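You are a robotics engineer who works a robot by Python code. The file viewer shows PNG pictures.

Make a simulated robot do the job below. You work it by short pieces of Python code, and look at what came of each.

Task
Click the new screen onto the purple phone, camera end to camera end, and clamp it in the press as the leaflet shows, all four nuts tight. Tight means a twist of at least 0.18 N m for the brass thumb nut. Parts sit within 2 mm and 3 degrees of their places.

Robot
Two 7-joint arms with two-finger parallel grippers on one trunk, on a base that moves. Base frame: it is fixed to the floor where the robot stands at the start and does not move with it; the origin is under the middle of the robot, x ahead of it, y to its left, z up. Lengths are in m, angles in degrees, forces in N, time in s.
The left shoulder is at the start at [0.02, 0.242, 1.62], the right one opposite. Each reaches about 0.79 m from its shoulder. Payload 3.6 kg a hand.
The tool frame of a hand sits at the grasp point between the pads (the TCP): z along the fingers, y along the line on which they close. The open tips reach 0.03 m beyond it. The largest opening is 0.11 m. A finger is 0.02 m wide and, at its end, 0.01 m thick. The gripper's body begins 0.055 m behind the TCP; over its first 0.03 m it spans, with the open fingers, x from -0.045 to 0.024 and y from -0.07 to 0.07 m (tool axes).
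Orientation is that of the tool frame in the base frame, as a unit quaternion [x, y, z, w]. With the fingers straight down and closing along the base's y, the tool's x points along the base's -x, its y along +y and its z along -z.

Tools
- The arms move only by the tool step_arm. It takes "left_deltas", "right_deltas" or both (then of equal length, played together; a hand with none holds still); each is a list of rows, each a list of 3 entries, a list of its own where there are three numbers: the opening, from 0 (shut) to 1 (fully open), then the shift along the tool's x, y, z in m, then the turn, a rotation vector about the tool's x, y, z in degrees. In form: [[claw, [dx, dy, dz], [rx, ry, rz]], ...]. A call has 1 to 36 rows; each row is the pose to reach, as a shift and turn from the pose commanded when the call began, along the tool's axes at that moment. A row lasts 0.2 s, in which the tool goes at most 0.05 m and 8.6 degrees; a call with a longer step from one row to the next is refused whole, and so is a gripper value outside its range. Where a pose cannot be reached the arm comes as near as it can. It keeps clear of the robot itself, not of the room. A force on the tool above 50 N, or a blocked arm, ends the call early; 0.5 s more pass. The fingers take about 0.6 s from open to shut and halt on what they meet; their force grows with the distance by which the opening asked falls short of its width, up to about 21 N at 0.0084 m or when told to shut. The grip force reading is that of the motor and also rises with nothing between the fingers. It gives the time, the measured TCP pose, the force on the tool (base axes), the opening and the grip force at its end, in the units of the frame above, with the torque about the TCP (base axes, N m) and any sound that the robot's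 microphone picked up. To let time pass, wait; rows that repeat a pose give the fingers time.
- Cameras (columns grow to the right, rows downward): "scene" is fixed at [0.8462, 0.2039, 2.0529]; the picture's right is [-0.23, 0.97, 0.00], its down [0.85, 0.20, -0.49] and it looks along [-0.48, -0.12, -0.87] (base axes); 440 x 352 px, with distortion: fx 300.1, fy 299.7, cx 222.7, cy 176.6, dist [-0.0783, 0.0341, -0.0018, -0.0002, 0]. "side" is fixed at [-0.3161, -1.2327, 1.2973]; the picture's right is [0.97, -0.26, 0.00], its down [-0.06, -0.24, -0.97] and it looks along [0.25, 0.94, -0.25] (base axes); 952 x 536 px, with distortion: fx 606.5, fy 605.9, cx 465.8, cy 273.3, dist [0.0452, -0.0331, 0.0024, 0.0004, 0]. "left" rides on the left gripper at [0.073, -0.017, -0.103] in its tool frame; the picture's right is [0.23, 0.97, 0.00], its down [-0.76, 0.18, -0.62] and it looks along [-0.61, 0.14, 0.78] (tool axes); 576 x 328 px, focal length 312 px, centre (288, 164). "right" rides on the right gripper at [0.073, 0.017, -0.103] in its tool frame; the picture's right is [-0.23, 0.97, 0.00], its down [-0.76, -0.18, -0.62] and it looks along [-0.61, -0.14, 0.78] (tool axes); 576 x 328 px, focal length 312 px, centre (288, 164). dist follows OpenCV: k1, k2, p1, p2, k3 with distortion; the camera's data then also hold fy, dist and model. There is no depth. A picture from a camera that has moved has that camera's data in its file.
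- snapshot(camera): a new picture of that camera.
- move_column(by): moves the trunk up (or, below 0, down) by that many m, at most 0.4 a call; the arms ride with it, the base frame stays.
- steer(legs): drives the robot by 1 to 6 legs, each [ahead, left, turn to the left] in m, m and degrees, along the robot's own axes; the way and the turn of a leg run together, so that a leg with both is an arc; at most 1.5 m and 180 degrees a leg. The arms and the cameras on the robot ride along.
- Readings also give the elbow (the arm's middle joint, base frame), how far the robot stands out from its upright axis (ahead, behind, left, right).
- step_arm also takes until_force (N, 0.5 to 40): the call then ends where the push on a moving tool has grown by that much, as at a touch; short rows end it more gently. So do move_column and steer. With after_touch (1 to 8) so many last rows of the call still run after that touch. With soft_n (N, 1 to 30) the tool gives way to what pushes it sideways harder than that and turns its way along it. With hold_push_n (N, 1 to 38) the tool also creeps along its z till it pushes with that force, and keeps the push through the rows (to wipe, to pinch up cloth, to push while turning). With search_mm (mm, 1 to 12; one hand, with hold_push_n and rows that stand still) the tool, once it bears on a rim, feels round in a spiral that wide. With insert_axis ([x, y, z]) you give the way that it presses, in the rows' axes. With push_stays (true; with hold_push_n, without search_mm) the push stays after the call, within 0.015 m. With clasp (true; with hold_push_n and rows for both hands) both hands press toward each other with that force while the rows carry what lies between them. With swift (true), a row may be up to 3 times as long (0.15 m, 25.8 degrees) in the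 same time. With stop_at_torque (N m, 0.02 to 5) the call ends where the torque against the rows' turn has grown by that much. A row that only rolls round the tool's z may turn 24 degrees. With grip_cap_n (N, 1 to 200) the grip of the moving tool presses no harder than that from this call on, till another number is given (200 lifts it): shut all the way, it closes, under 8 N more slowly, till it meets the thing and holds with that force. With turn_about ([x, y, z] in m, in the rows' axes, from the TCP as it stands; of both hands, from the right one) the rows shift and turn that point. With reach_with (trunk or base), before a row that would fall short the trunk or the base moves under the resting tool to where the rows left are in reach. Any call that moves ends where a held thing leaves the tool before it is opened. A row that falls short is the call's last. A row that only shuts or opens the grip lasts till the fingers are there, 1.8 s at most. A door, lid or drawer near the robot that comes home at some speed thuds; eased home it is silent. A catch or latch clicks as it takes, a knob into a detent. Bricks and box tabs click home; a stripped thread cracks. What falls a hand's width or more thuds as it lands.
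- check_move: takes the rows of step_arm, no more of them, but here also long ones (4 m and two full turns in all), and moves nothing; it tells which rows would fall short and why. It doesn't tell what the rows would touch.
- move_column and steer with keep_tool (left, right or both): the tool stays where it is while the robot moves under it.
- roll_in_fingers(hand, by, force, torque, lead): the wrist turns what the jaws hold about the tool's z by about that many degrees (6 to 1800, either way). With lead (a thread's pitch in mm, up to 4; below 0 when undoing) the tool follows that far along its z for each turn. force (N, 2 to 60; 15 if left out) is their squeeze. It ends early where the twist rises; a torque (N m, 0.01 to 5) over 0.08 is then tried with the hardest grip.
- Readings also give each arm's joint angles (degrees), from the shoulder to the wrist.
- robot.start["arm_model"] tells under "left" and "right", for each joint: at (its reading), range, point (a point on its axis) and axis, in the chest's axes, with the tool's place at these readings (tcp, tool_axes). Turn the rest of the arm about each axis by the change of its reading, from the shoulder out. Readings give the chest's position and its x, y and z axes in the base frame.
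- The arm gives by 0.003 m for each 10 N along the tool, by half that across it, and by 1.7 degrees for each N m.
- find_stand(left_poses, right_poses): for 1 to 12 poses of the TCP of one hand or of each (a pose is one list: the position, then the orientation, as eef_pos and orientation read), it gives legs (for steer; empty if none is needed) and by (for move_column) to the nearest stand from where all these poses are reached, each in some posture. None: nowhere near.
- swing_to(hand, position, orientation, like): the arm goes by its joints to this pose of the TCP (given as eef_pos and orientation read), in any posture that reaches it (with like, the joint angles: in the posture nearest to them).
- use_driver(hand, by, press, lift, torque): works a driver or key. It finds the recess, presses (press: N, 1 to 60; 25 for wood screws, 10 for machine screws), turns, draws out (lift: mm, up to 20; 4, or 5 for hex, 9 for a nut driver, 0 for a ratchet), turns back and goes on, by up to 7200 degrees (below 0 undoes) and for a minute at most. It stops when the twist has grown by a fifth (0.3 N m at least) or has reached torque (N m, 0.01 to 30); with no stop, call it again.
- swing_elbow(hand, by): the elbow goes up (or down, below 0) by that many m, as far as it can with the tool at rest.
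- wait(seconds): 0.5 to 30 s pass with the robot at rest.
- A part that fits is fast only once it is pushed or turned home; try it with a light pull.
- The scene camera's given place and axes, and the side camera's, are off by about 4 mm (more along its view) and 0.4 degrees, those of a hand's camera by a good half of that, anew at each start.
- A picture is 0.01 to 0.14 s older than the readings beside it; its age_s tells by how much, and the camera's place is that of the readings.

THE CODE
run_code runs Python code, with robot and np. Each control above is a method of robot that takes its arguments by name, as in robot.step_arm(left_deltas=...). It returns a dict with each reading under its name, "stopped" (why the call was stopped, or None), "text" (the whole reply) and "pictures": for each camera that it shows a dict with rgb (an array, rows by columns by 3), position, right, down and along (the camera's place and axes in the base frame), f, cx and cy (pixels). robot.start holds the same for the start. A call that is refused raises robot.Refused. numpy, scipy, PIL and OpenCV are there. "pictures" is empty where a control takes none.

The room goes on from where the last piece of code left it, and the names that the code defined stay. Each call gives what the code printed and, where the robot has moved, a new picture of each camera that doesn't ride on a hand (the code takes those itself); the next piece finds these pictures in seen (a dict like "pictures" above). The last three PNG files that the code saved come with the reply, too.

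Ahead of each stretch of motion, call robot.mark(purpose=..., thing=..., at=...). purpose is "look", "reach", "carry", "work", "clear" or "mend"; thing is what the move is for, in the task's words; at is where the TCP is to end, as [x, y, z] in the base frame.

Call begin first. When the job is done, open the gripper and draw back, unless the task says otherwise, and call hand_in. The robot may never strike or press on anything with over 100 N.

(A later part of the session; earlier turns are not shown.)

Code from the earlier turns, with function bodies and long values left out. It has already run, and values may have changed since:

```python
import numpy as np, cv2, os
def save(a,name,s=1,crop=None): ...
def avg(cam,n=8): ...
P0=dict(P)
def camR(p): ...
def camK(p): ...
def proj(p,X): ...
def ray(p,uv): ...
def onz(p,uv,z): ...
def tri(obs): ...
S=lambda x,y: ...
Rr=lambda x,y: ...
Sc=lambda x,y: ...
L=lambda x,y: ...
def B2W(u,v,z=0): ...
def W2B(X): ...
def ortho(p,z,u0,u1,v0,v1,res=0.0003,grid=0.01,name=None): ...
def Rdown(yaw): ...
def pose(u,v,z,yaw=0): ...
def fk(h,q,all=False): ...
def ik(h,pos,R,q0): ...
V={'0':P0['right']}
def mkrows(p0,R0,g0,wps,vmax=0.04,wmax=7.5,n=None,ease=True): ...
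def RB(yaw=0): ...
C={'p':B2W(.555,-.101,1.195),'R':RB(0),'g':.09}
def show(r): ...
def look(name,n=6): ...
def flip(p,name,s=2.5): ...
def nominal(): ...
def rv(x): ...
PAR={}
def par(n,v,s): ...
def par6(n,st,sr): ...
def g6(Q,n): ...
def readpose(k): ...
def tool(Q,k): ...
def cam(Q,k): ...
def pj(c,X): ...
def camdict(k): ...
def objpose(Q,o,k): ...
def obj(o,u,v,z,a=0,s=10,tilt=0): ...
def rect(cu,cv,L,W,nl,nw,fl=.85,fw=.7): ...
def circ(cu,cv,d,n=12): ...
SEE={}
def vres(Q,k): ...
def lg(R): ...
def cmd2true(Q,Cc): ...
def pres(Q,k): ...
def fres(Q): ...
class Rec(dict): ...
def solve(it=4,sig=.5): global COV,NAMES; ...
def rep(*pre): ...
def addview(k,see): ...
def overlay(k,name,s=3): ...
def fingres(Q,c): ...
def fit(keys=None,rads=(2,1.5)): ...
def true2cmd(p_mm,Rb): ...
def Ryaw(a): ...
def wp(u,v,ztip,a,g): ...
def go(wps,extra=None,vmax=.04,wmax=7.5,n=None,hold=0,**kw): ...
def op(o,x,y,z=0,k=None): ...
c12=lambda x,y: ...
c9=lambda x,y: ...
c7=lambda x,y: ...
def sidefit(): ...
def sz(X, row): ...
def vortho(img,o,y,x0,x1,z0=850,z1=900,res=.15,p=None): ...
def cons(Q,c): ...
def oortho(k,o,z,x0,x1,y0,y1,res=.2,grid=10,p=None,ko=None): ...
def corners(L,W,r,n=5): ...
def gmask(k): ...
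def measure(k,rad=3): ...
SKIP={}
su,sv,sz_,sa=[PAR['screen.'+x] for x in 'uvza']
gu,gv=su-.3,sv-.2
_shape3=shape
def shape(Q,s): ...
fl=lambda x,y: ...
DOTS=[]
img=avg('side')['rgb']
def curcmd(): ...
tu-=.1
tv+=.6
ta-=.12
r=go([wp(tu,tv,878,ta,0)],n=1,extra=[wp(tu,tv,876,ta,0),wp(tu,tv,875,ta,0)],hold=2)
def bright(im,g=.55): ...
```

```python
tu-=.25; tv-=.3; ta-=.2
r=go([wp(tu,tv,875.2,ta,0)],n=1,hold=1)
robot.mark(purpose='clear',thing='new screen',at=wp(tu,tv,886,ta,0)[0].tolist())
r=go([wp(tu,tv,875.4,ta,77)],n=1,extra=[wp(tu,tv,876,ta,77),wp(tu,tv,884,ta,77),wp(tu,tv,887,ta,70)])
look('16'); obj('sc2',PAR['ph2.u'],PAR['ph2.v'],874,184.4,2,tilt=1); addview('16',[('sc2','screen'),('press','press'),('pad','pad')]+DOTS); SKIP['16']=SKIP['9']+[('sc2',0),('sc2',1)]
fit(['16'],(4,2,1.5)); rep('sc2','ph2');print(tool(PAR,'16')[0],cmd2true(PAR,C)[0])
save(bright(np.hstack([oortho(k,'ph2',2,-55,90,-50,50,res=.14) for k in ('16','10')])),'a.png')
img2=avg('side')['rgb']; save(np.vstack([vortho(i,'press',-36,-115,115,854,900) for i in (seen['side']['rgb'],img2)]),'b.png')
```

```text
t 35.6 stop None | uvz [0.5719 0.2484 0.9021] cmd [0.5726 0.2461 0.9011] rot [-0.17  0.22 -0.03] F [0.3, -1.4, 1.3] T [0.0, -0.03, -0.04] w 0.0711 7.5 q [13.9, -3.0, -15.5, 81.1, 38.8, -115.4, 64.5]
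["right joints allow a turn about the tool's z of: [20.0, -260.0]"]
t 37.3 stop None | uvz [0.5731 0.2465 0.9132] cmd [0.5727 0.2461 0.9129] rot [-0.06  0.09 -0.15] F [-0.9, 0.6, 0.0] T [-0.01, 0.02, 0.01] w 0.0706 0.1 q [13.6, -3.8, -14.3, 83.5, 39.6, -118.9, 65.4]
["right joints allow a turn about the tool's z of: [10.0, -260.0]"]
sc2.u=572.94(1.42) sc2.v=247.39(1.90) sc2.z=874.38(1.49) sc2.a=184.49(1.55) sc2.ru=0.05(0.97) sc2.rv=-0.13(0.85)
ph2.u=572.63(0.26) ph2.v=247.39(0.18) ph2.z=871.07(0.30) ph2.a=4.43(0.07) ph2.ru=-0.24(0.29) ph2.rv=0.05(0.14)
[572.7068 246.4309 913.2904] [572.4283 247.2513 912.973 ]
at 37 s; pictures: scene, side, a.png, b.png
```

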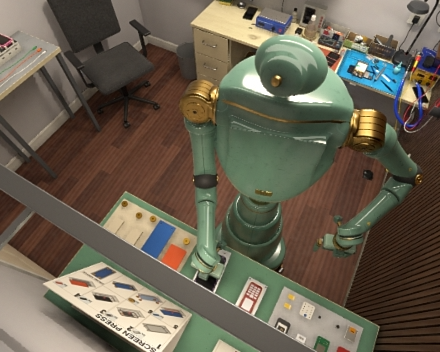

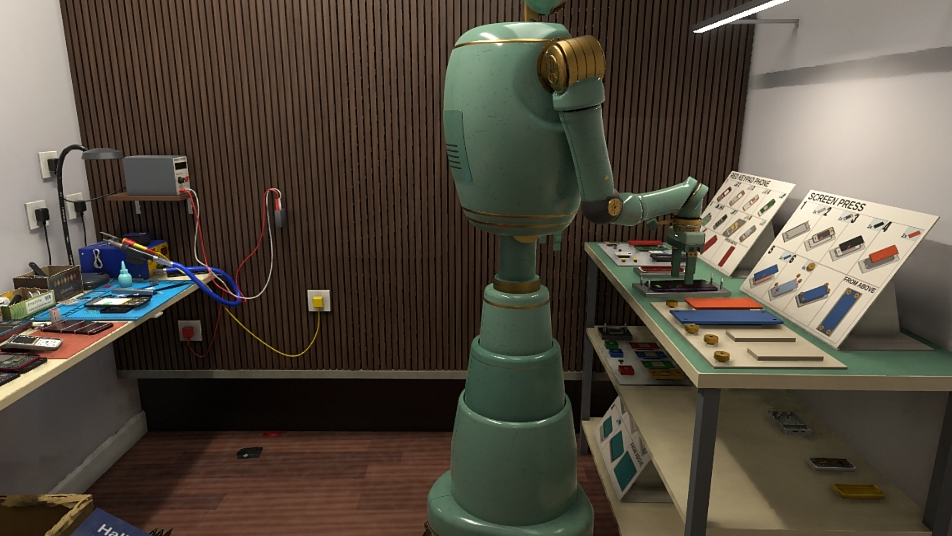

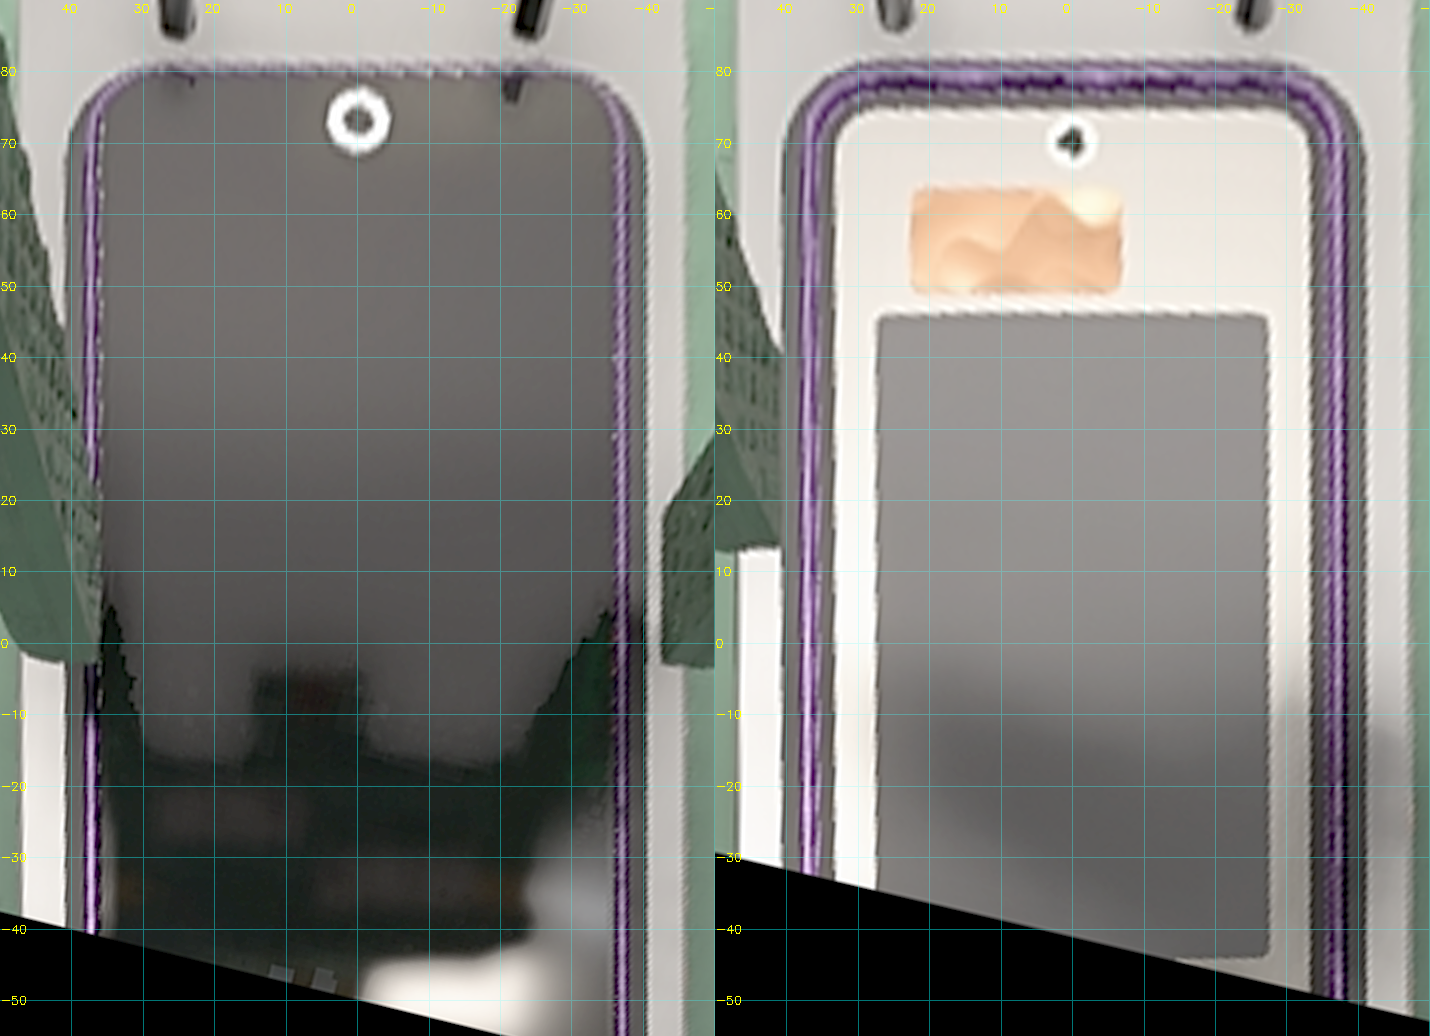

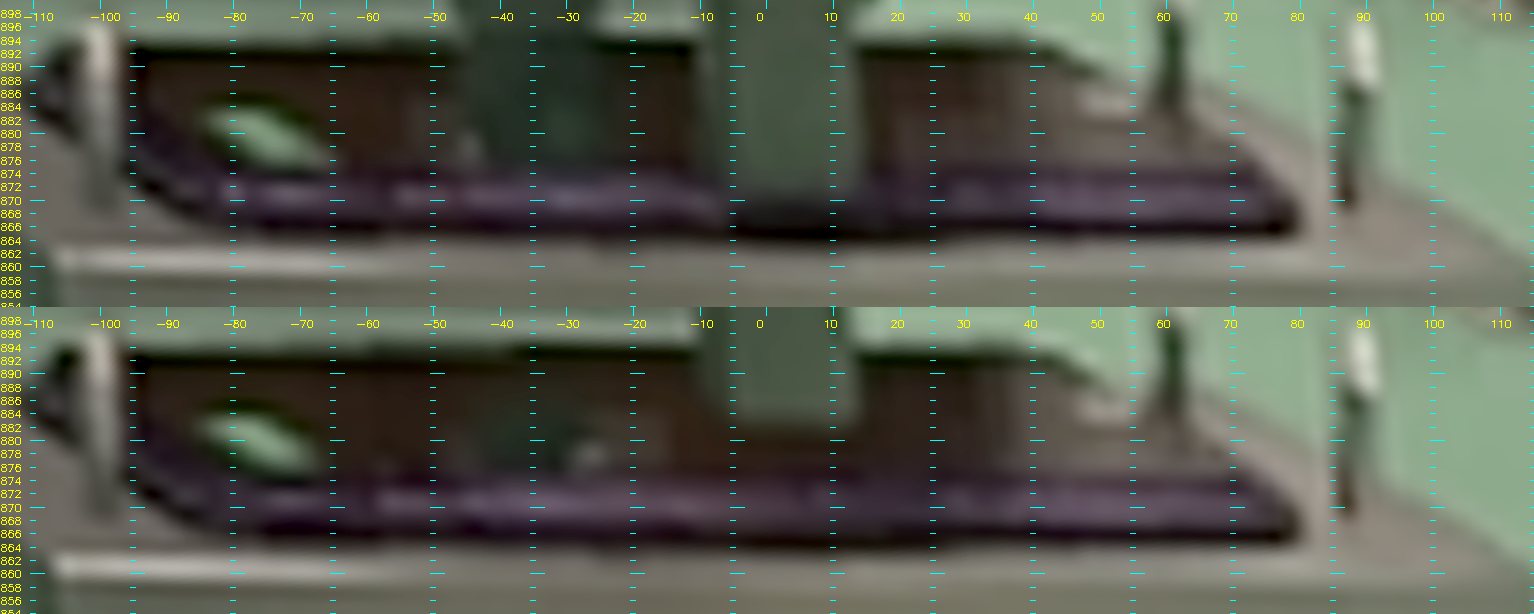

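```python
robot.mark(purpose='work',thing='new screen',at=wp(tu,tv,874,ta,0)[0].tolist())
r=go([wp(tu,tv,885,ta,30)],n=1,extra=[wp(tu,tv,z_,ta,30) for z_ in (883,881,878.5,876,873.5,871)],hold=2,grip_cap_n=200)
look('17'); V['17']['C']=None; obj('sc3',PAR['ph2.u'],PAR['ph2.v'],873.5,184.4,2,tilt=1); addview('17',[('sc3','screen'),('press','press'),('pad','pad')]+DOTS); SKIP['17']=SKIP['9']+[('sc3',0),('sc3',1)]
fit(['17'],(4,2,1.5)); rep('sc3');print(tool(PAR,'17')[0],cmd2true(PAR,C)[0])
save(bright(np.hstack([oortho(k,'ph2',2,-55,90,-50,50,res=.14) for k in ('16','17')])),'a.png')
img3=avg('side')['rgb']; save(np.vstack([vortho(i,'press',-36,-115,115,854,900) for i in (img2,img3)]),'b.png')
```

```text
t 39.2 stop None | uvz [0.5742 0.2478 0.9021] cmd [0.5725 0.2462 0.897 ] rot [-0.2  -0.12 -0.05] F [-1.7, -1.1, 12.4] T [0.02, 0.08, 0.01] w 0.0301 0.1 q [13.9, -3.1, -15.3, 81.0, 38.5, -115.1, 64.2]
['right_mean force: [-1.6, -1.19, 13.86]', "right joints allow a turn about the tool's z of: [20.0, -260.0]", 'heard: snap']
sc3.u=572.85(1.46) sc3.v=247.43(1.90) sc3.z=873.67(1.46) sc3.a=184.53(1.55) sc3.ru=-0.04(0.97) sc3.rv=-0.17(0.83)
[572.914  247.2615 901.7151] [572.3833 247.3343 897.0516]
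at 39 s; pictures: scene, side, a.png, b.png
```

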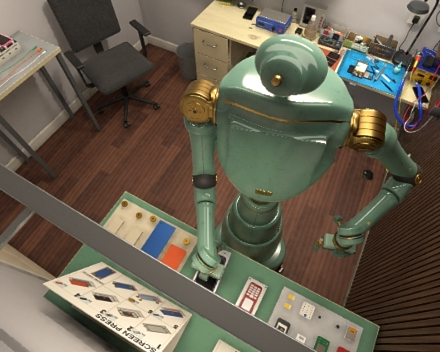

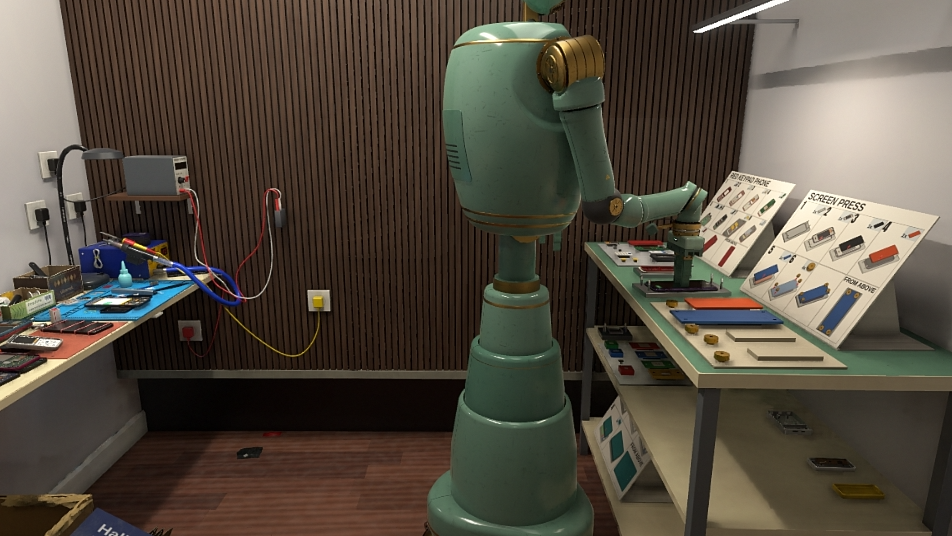

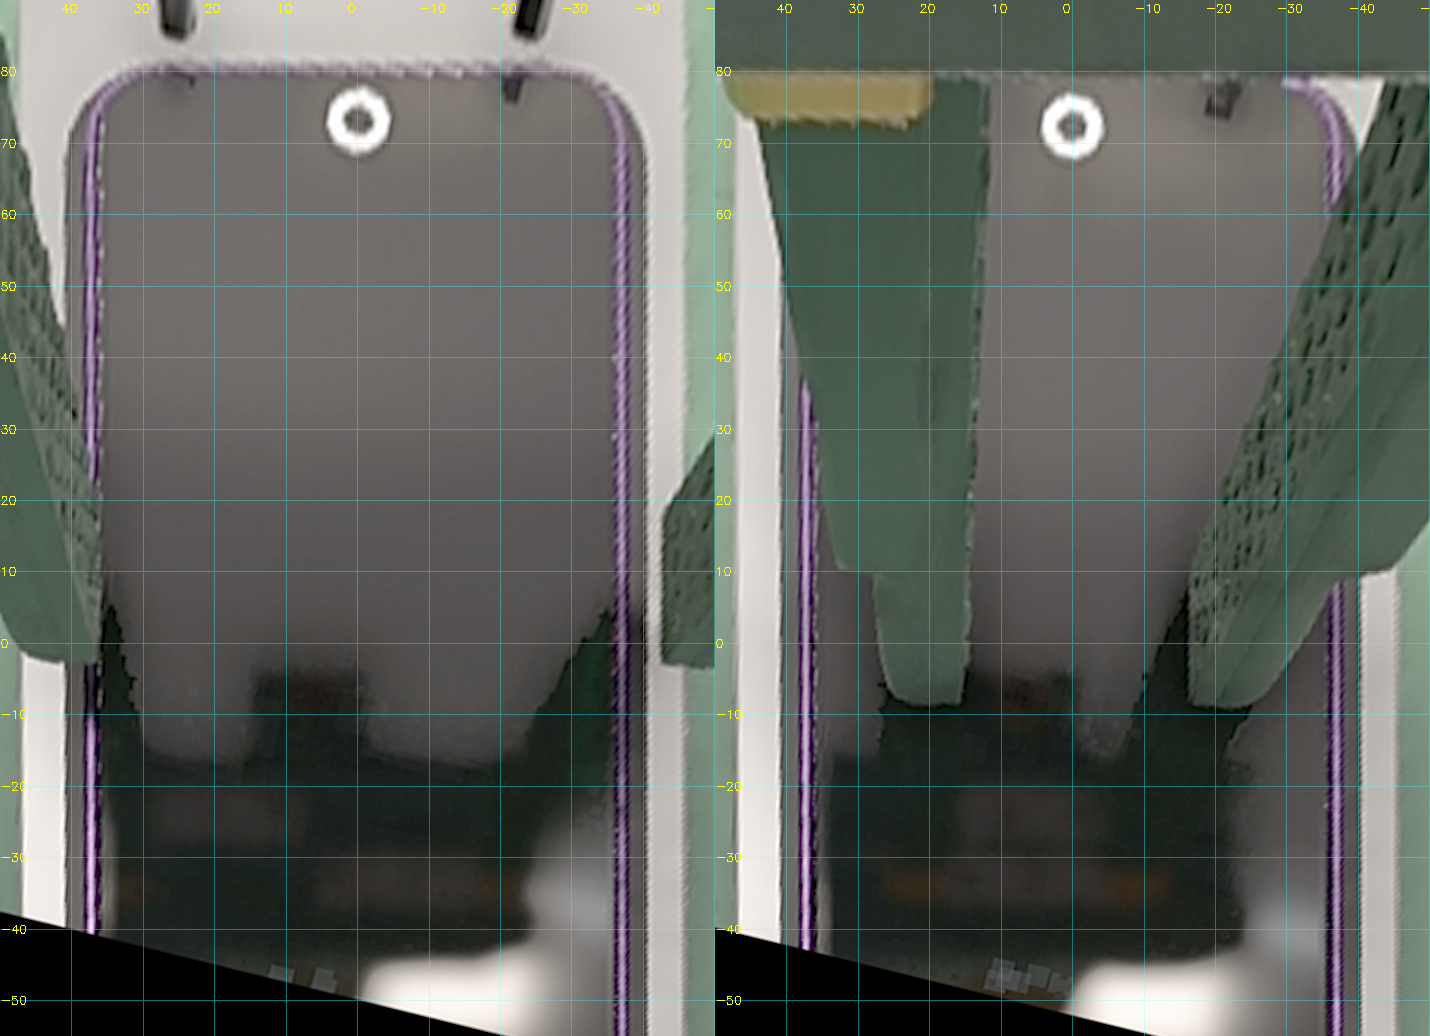

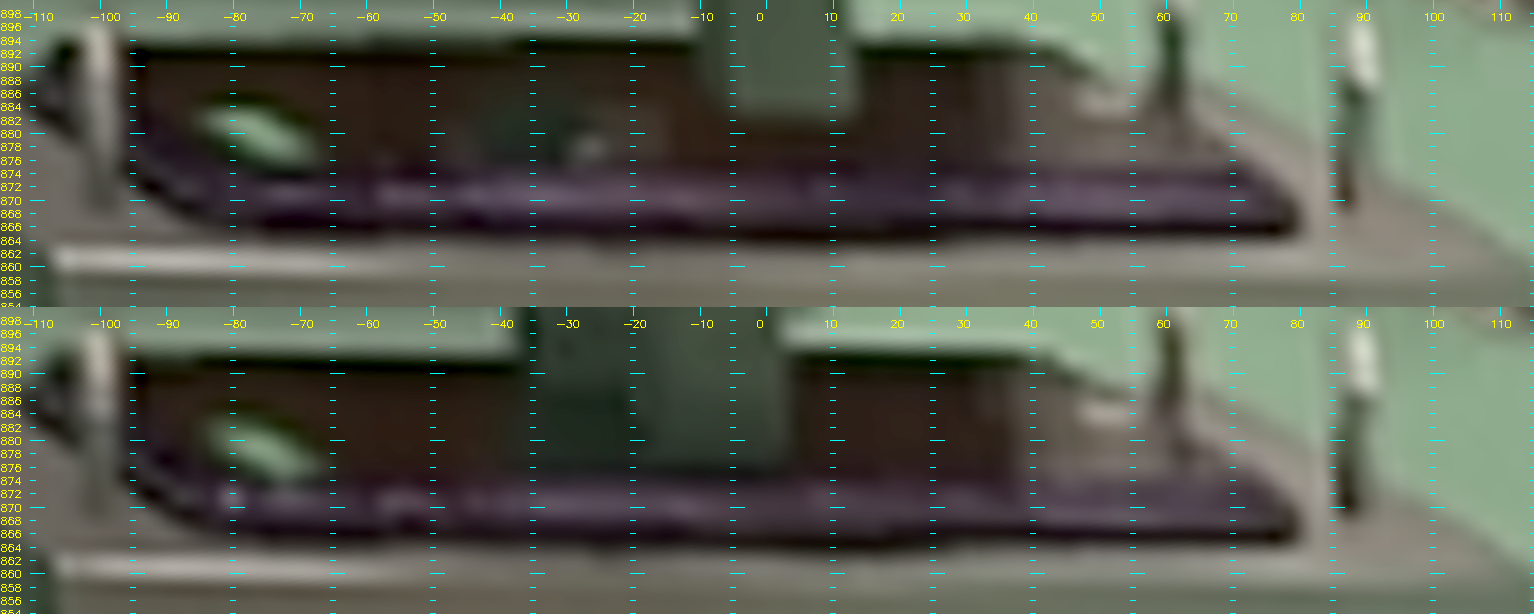

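```python
du,dv,dz,da=[PAR['pad.'+x] for x in 'uvza']; print(du,dv,dz,da)
robot.mark(purpose='reach',thing='orange pad',at=wp(du,dv,870.6,da,80)[0].tolist())
r=go([wp(tu,tv,880,ta,30)],n=1,extra=[wp(tu+1,tv-3,892,ta,40),wp(tu+5,tv-18,900,ta-.4,80)])
look('18'); addview('18',[('sc3','screen'),('press','press'),('pad','pad')]+DOTS); SKIP['18']=SKIP['17']
r=go([wp(du-3,dv+10,895,da,80),wp(du,dv,884,da,80)],extra=[wp(du,dv,z_,da,80) for z_ in (875,870.6,870.6)],vmax=.035)
look('19'); addview('19',[('press','press'),('pad','pad'),('plate','plate'),('mat','mat')]); SKIP['19']=SKIP['17']
fit(['18','19'],(4,2,1.5)); rep('sc3','pad');print(tool(PAR,'19')[0],cmd2true(PAR,C)[0])
save(bright(np.hstack([oortho(k,'ph2',2,-55,90,-50,50,res=.14) for k in ('16','18')])),'a.png')
overlay('19','b.png',2.5)
```

```text
616.4174418786379 91.44959107738546 872.445403174816 0.8536536792579631
t 40.2 stop None | uvz [0.5784 0.2292 0.9254] cmd [0.5775 0.2282 0.9259] rot [-0.08 -0.13  0.01] F [-0.5, -0.7, 0.5] T [0.01, 0.0, -0.02] w 0.0796 0.0 q [13.0, -2.5, -12.5, 87.0, 42.4, -122.5, 65.9]
["right joints allow a turn about the tool's z of: [10.0, -260.0]"]
t 42.3 stop None | uvz [0.6161 0.0921 0.8957] cmd [0.6165 0.0903 0.8963] rot [ 0.04 -0.03  0.16] F [1.1, 0.7, 0.2] T [0.0, 0.05, 0.0] w 0.0796 0.0 q [12.3, 10.9, -2.4, 81.6, 48.0, -112.6, 51.1]
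["right joints allow a turn about the tool's z of: [100.0, -240.0]"]
sc3.u=572.21(0.87) sc3.v=247.38(1.90) sc3.z=874.10(1.21) sc3.a=184.55(1.54) sc3.ru=-0.03(0.95) sc3.rv=-0.27(0.80)
pad.u=616.50(0.20) pad.v=91.43(0.15) pad.z=872.55(0.26) pad.a=0.82(0.06)
[615.7976  92.0694 895.8334] [616.4372  91.4881 896.5314]
at 42 s; pictures: scene, side, a.png, b.png
```

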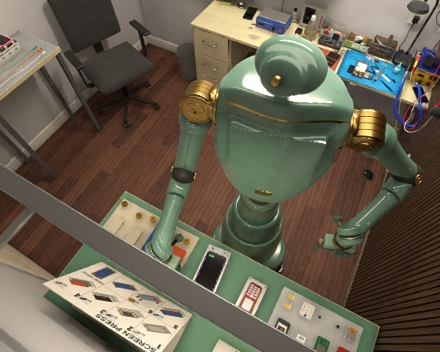

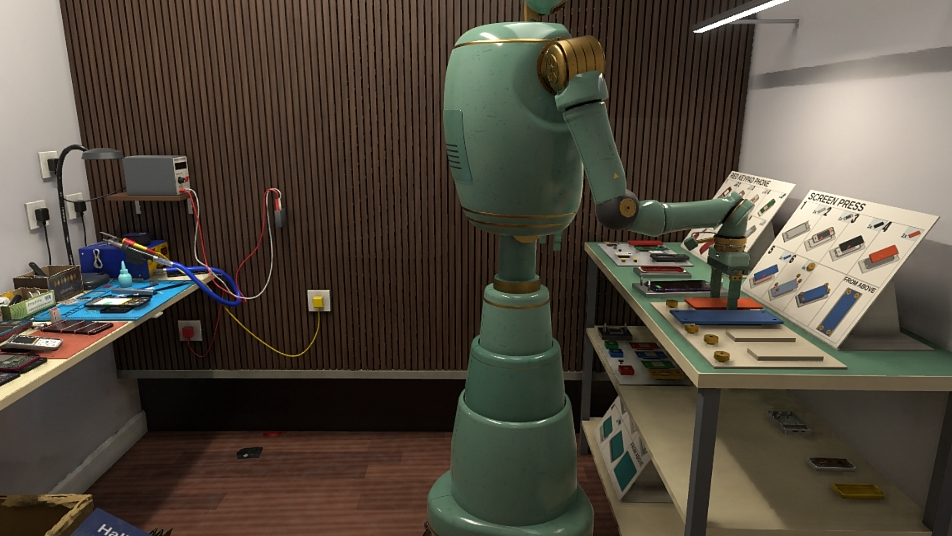

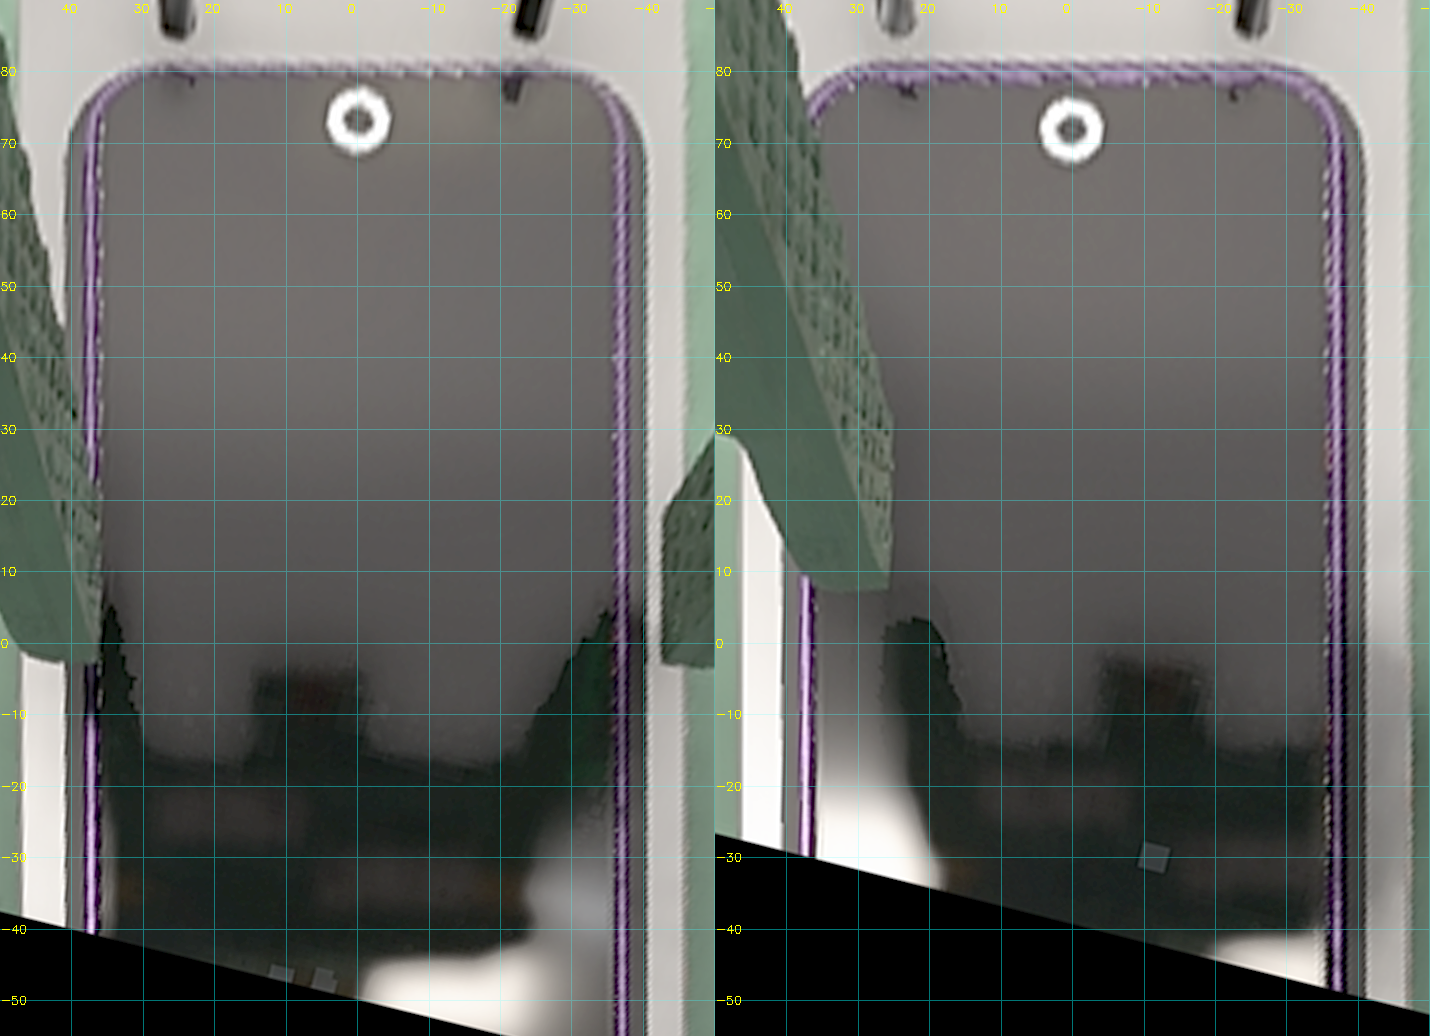

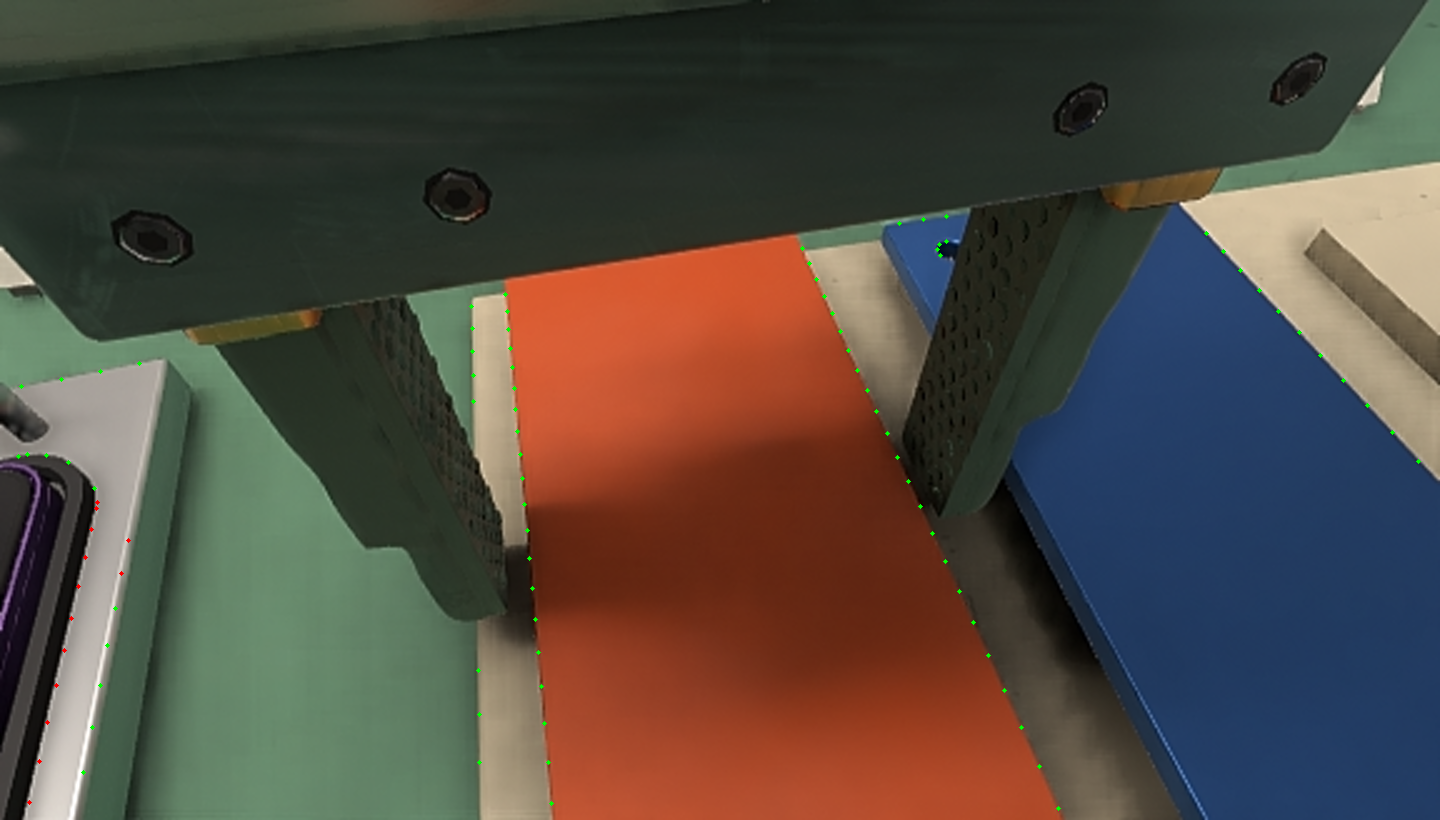

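```python
gu,gv,gz,ga=curcmd(); gu+=.5; gv-=.5; gz+=.6; ga-=.15
r=go([wp(gu,gv,gz,ga,0)],n=1,hold=1,grip_cap_n=12)
if r['right_grip_force']<5: r=go([wp(gu,gv,gz,ga,0)],n=1)
look('20'); obj('Hpd',0,0,-24,0,3,tilt=.5); addview('20',[('press','press'),('Hpd','pad'),('plate','plate'),('mat','mat')]); SKIP['20']=SKIP['17']
fit(['20'],(4,2,1.5)); rep('Hpd','pad');print(tool(PAR,'20')[0],cmd2true(PAR,C)[0])
hu=PAR['pad.u']-tool(PAR,'20')[0][0]; par('Hpd.u',hu,.1)
if 0.067<r['right_grip_width']<0.074:
    tu,tv,ta=572.7-hu-.2,247.2-PAR['Hpd.v'],4.43-PAR['Hpd.a']
    robot.mark(purpose='carry',thing='orange pad',at=wp(tu,tv,877,ta,0)[0].tolist())
    r=go([wp(gu,gv,886,ga,0),wp(gu-14,gv+15,908,ga+1,0),wp(tu+2,tv-25,910,ta,0),wp(tu,tv,900,ta,0)],extra=[wp(tu,tv,z_,ta,0) for z_ in (888,881,881)],vmax=.03)
    look('21'); addview('21',[('Hpd','pad'),('press','press')]+DOTS); SKIP['21']=SKIP['17']
    fit(['21'],(4,2,1.5)); rep('Hpd','ph2','press');print(objpose(PAR,'Hpd','21'),tool(PAR,'21')[0],cmd2true(PAR,C)[0])
    overlay('21','a.png',2.5)
    img=avg('side')['rgb']; save(vortho(img,'press',-36,-115,115,854,900),'b.png')
```

```text
t 43.3 stop None | uvz [0.6183 0.0923 0.8966] cmd [0.617  0.0898 0.8969] rot [-0.08 -0.01 -0.03] F [-0.5, -0.4, 1.3] T [-0.01, 0.02, 0.03] w 0.0714 10.2 q [12.5, 10.8, -2.2, 81.5, 48.1, -112.8, 51.3]
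["right joints allow a turn about the tool's z of: [100.0, -240.0]"]
Hpd.u=0.00(3.00) Hpd.v=-0.18(0.11) Hpd.z=-24.08(0.34) Hpd.a=0.15(0.09) Hpd.ru=-0.00(0.50) Hpd.rv=0.17(0.21)
pad.u=616.56(0.20) pad.v=91.44(0.15) pad.z=872.58(0.25) pad.a=0.81(0.06)
[616.9992  91.3198 896.7439] [616.9878  91.0239 897.1222]
t 45.6 stop None | uvz [0.576  0.2473 0.9078] cmd [0.573  0.2462 0.907 ] rot [ 0.16  0.09 -0.05] F [-0.2, -0.5, -0.5] T [-0.02, 0.03, 0.0] w 0.0714 10.6 q [14.0, -2.2, -16.0, 82.3, 40.7, -116.5, 65.4]
["right joints allow a turn about the tool's z of: [20.0, -260.0]"]
Hpd.u=-0.44(0.10) Hpd.v=-0.16(0.10) Hpd.z=-24.12(0.33) Hpd.a=0.19(0.07) Hpd.ru=-0.00(0.50) Hpd.rv=-0.01(0.17)
ph2.u=572.81(0.24) ph2.v=247.47(0.16) ph2.z=871.29(0.28) ph2.a=4.42(0.07) ph2.ru=-0.24(0.29) ph2.rv=0.03(0.14)
press.u=573.01(0.27) press.v=247.17(0.15) press.z=865.06(0.25) press.a=4.42(0.05)
(array([573.6659, 246.6304, 883.0738]), array([[ 0.997 , -0.0769,  0.0015],
       [ 0.077 ,  0.997 , -0.0034],
       [-0.0013,  0.0035,  1.    ]])) [574.1363 246.7411 907.1935] [573.0956 247.3439 907.0558]
at 46 s; pictures: scene, side, a.png, b.png
```

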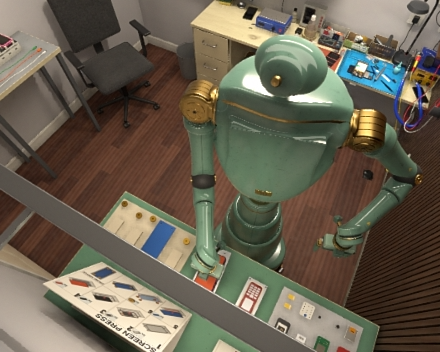

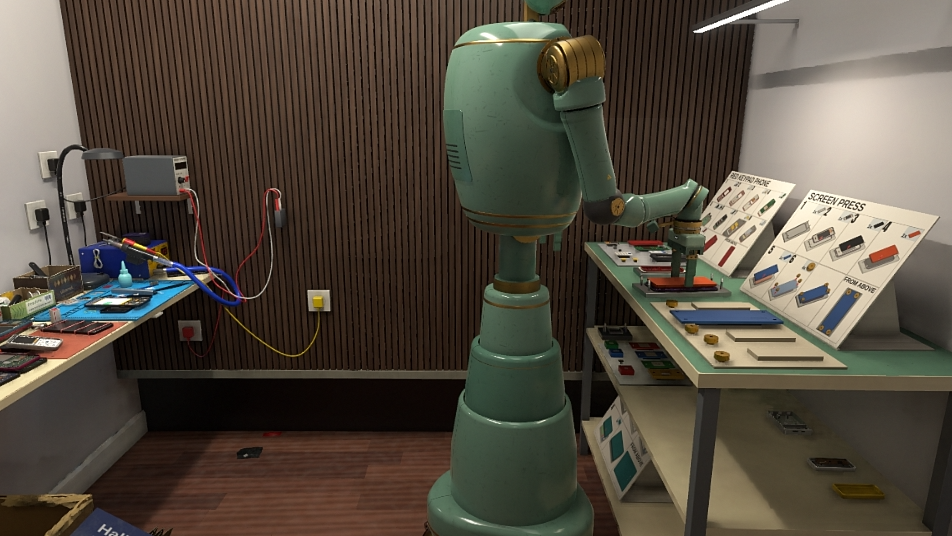

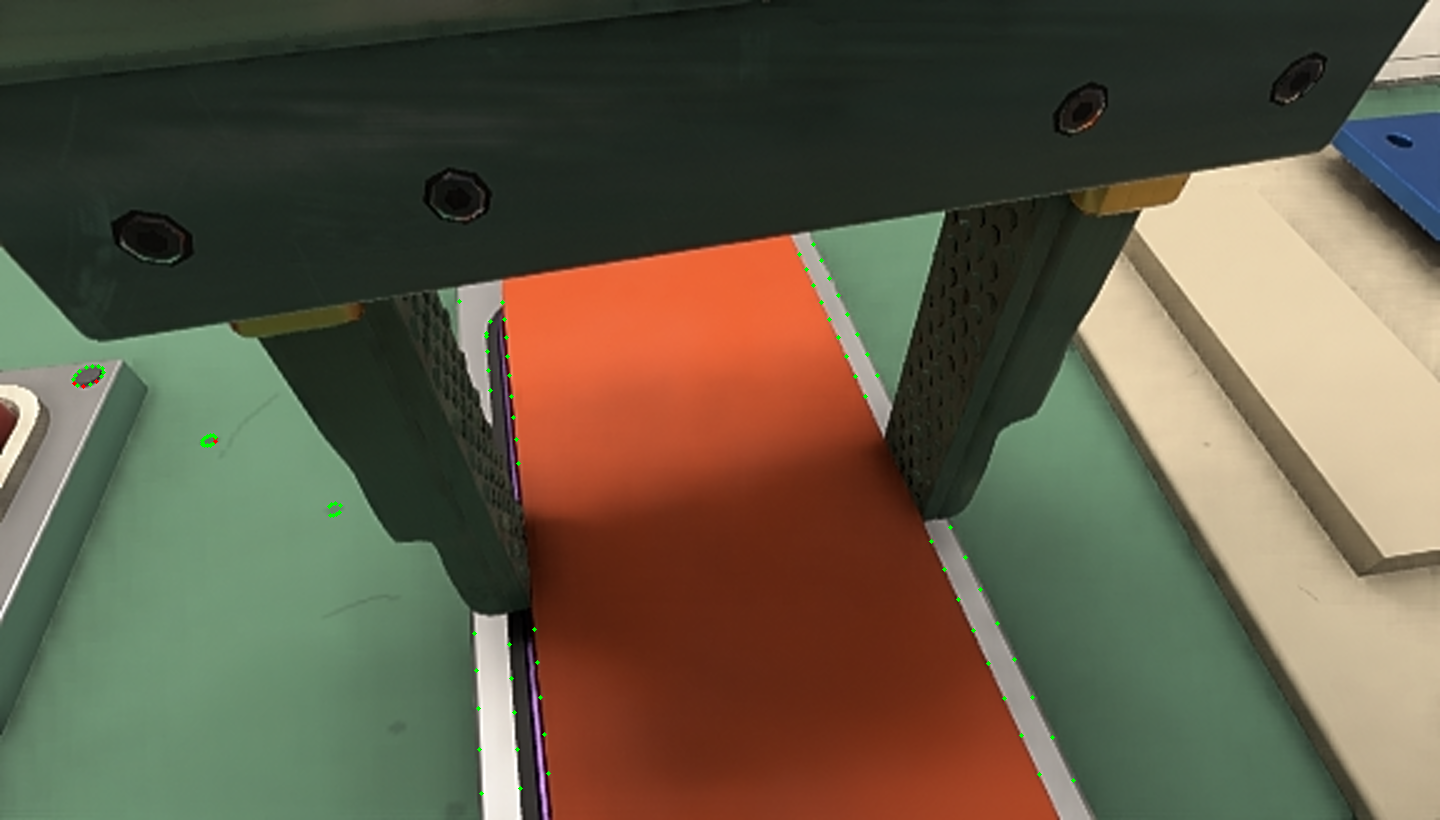

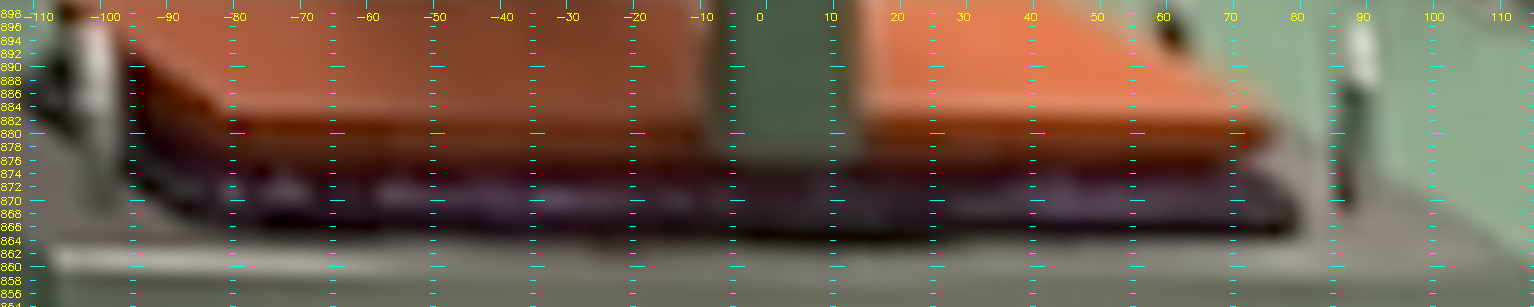

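```python
tu,tv,_,ta=curcmd(); tu-=.5; tv+=.45
r=go([wp(tu,tv,878,ta,0)],n=1,extra=[wp(tu,tv,876.6,ta,0)],hold=2)
look('22'); V['22']['C']=None; addview('22',[('Hpd','pad'),('press','press')]+DOTS); SKIP['22']=SKIP['17']
fit(['22'],(4,2,1.5)); X=objpose(PAR,'Hpd','22');print(X,tool(PAR,'22')[0],cmd2true(PAR,C)[0])
if np.hypot(X[0][0]-572.9,X[0][1]-247.35)<.7:
    robot.mark(purpose='clear',thing='orange pad',at=wp(tu,tv-15,905,ta,0)[0].tolist())
    r=go([wp(tu,tv,877.2,ta,79)],n=1,extra=[wp(tu,tv,877.5,ta,80),wp(tu,tv,880,ta,82),wp(tu,tv-2,895,ta,86),wp(tu,tv-18,910,ta,86)])
    look('23'); obj('pd2',*X[0],4.4,2); addview('23',[('pd2','pad'),('press','press')]+DOTS); SKIP['23']=SKIP['17']+[('press',3),('press',7)]
    fit(['23'],(4,2,1.5)); rep('pd2','ph2','press'); overlay('23','a.png',2.5)
```

```text
t 46.5 stop None | uvz [0.5735 0.2465 0.904 ] cmd [0.5725 0.2466 0.9025] rot [ 0.17  0.09 -0.05] F [-0.1, -1.3, 2.4] T [-0.03, 0.0, -0.04] w 0.0714 10.4 q [13.9, -2.1, -16.4, 81.7, 40.3, -115.6, 65.2]
['right_mean force: [-0.53, 0.41, 3.12]', "right joints allow a turn about the tool's z of: [20.0, -260.0]"]
(array([572.4332, 247.0861, 879.9749]), array([[ 0.997 , -0.078 , -0.    ],
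       [ 0.078 ,  0.9969, -0.0041],
       [ 0.0003,  0.0041,  1.    ]])) [572.8971 247.1723 903.9532] [572.5859 247.7852 902.6077]
t 48.8 stop None | uvz [0.5741 0.2307 0.9345] cmd [0.5725 0.2286 0.9359] rot [ 0.17  0.09 -0.05] F [0.1, -0.4, 0.0] T [-0.04, -0.02, -0.01] w 0.0856 0.1 q [12.4, -3.2, -11.8, 89.6, 43.8, -125.8, 66.6]
["right joints allow a turn about the tool's z of: [10.0, -260.0]"]
pd2.u=570.83(0.43) pd2.v=247.22(0.17) pd2.z=881.40(0.42) pd2.a=4.25(0.11)
ph2.u=572.82(0.23) ph2.v=247.49(0.15) ph2.z=871.27(0.28) ph2.a=4.43(0.07) ph2.ru=-0.24(0.29) ph2.rv=0.02(0.14)
press.u=573.03(0.26) press.v=247.19(0.14) press.z=865.04(0.24) press.a=4.43(0.05)
at 49 s; pictures: scene, side, a.png
```

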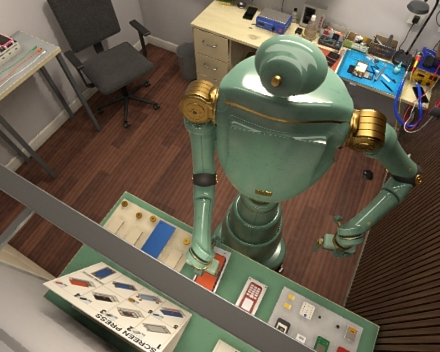

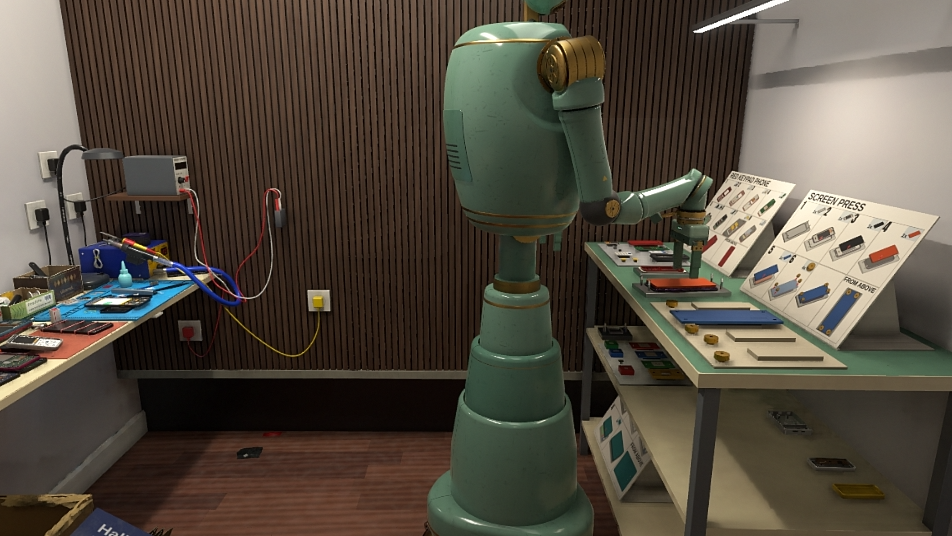

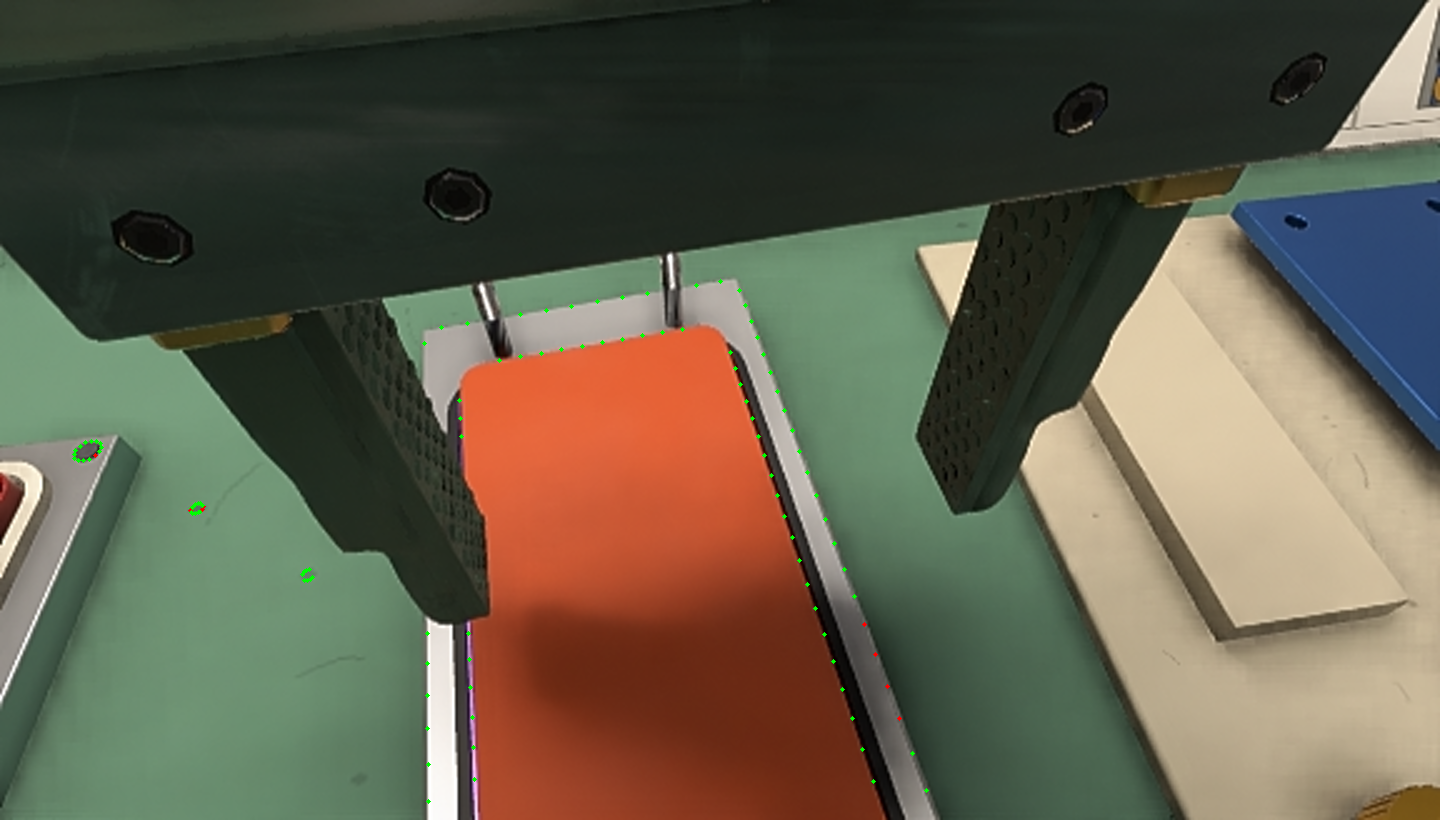

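```python
lu,lv,lz,la=[PAR['plate.'+x] for x in 'uvza']; print(lu,lv,lz,la)
robot.mark(purpose='reach',thing='blue press plate',at=wp(lu,lv,869,la,86)[0].tolist())
r=go([wp(575,135,908,2.4,87)],vmax=.035)
look('24'); addview('24',[('pd2','pad'),('press','press'),('plate','plate'),('mat','mat')]); SKIP['24']=SKIP['23']
par('pd2.z',879.6,.4)
fit(['24'],(4,2,1.5)); rep('pd2','ph2','press','plate'); overlay('24','a.png',2.5)
img=avg('side')['rgb']; save(np.vstack([vortho(img,'press',-36,-115,115,854,900),vortho(P0['side']['rgb'],'pad',-36,-115,115,860,894),vortho(img3,'press',-36,-115,115,854,900)]),'b.png')
```

```text
580.301639288444 -4.0434770603755466 872.3522428193963 -0.4561519699779144
t 50.0 stop None | uvz [0.5754 0.1339 0.9343] cmd [0.5748 0.1338 0.9339] rot [ 0.28 -0.03  0.2 ] F [0.5, -0.2, 0.2] T [0.02, -0.01, 0.01] w 0.0856 0.1 q [6.8, 5.1, -3.2, 96.9, 51.2, -127.4, 61.0]
["right joints allow a turn about the tool's z of: [40.0, -260.0]"]
pd2.u=572.38(0.31) pd2.v=247.08(0.17) pd2.z=879.83(0.24) pd2.a=4.27(0.11)
ph2.u=572.81(0.23) ph2.v=247.50(0.15) ph2.z=871.27(0.27) ph2.a=4.44(0.07) ph2.ru=-0.22(0.29) ph2.rv=0.03(0.14)
press.u=572.92(0.26) press.v=247.22(0.14) press.z=865.17(0.22) press.a=4.43(0.05)
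plate.u=580.28(0.22) plate.v=-4.03(0.15) plate.z=872.31(0.24) plate.a=-0.43(0.07)
at 50 s; pictures: scene, side, a.png, b.png
```

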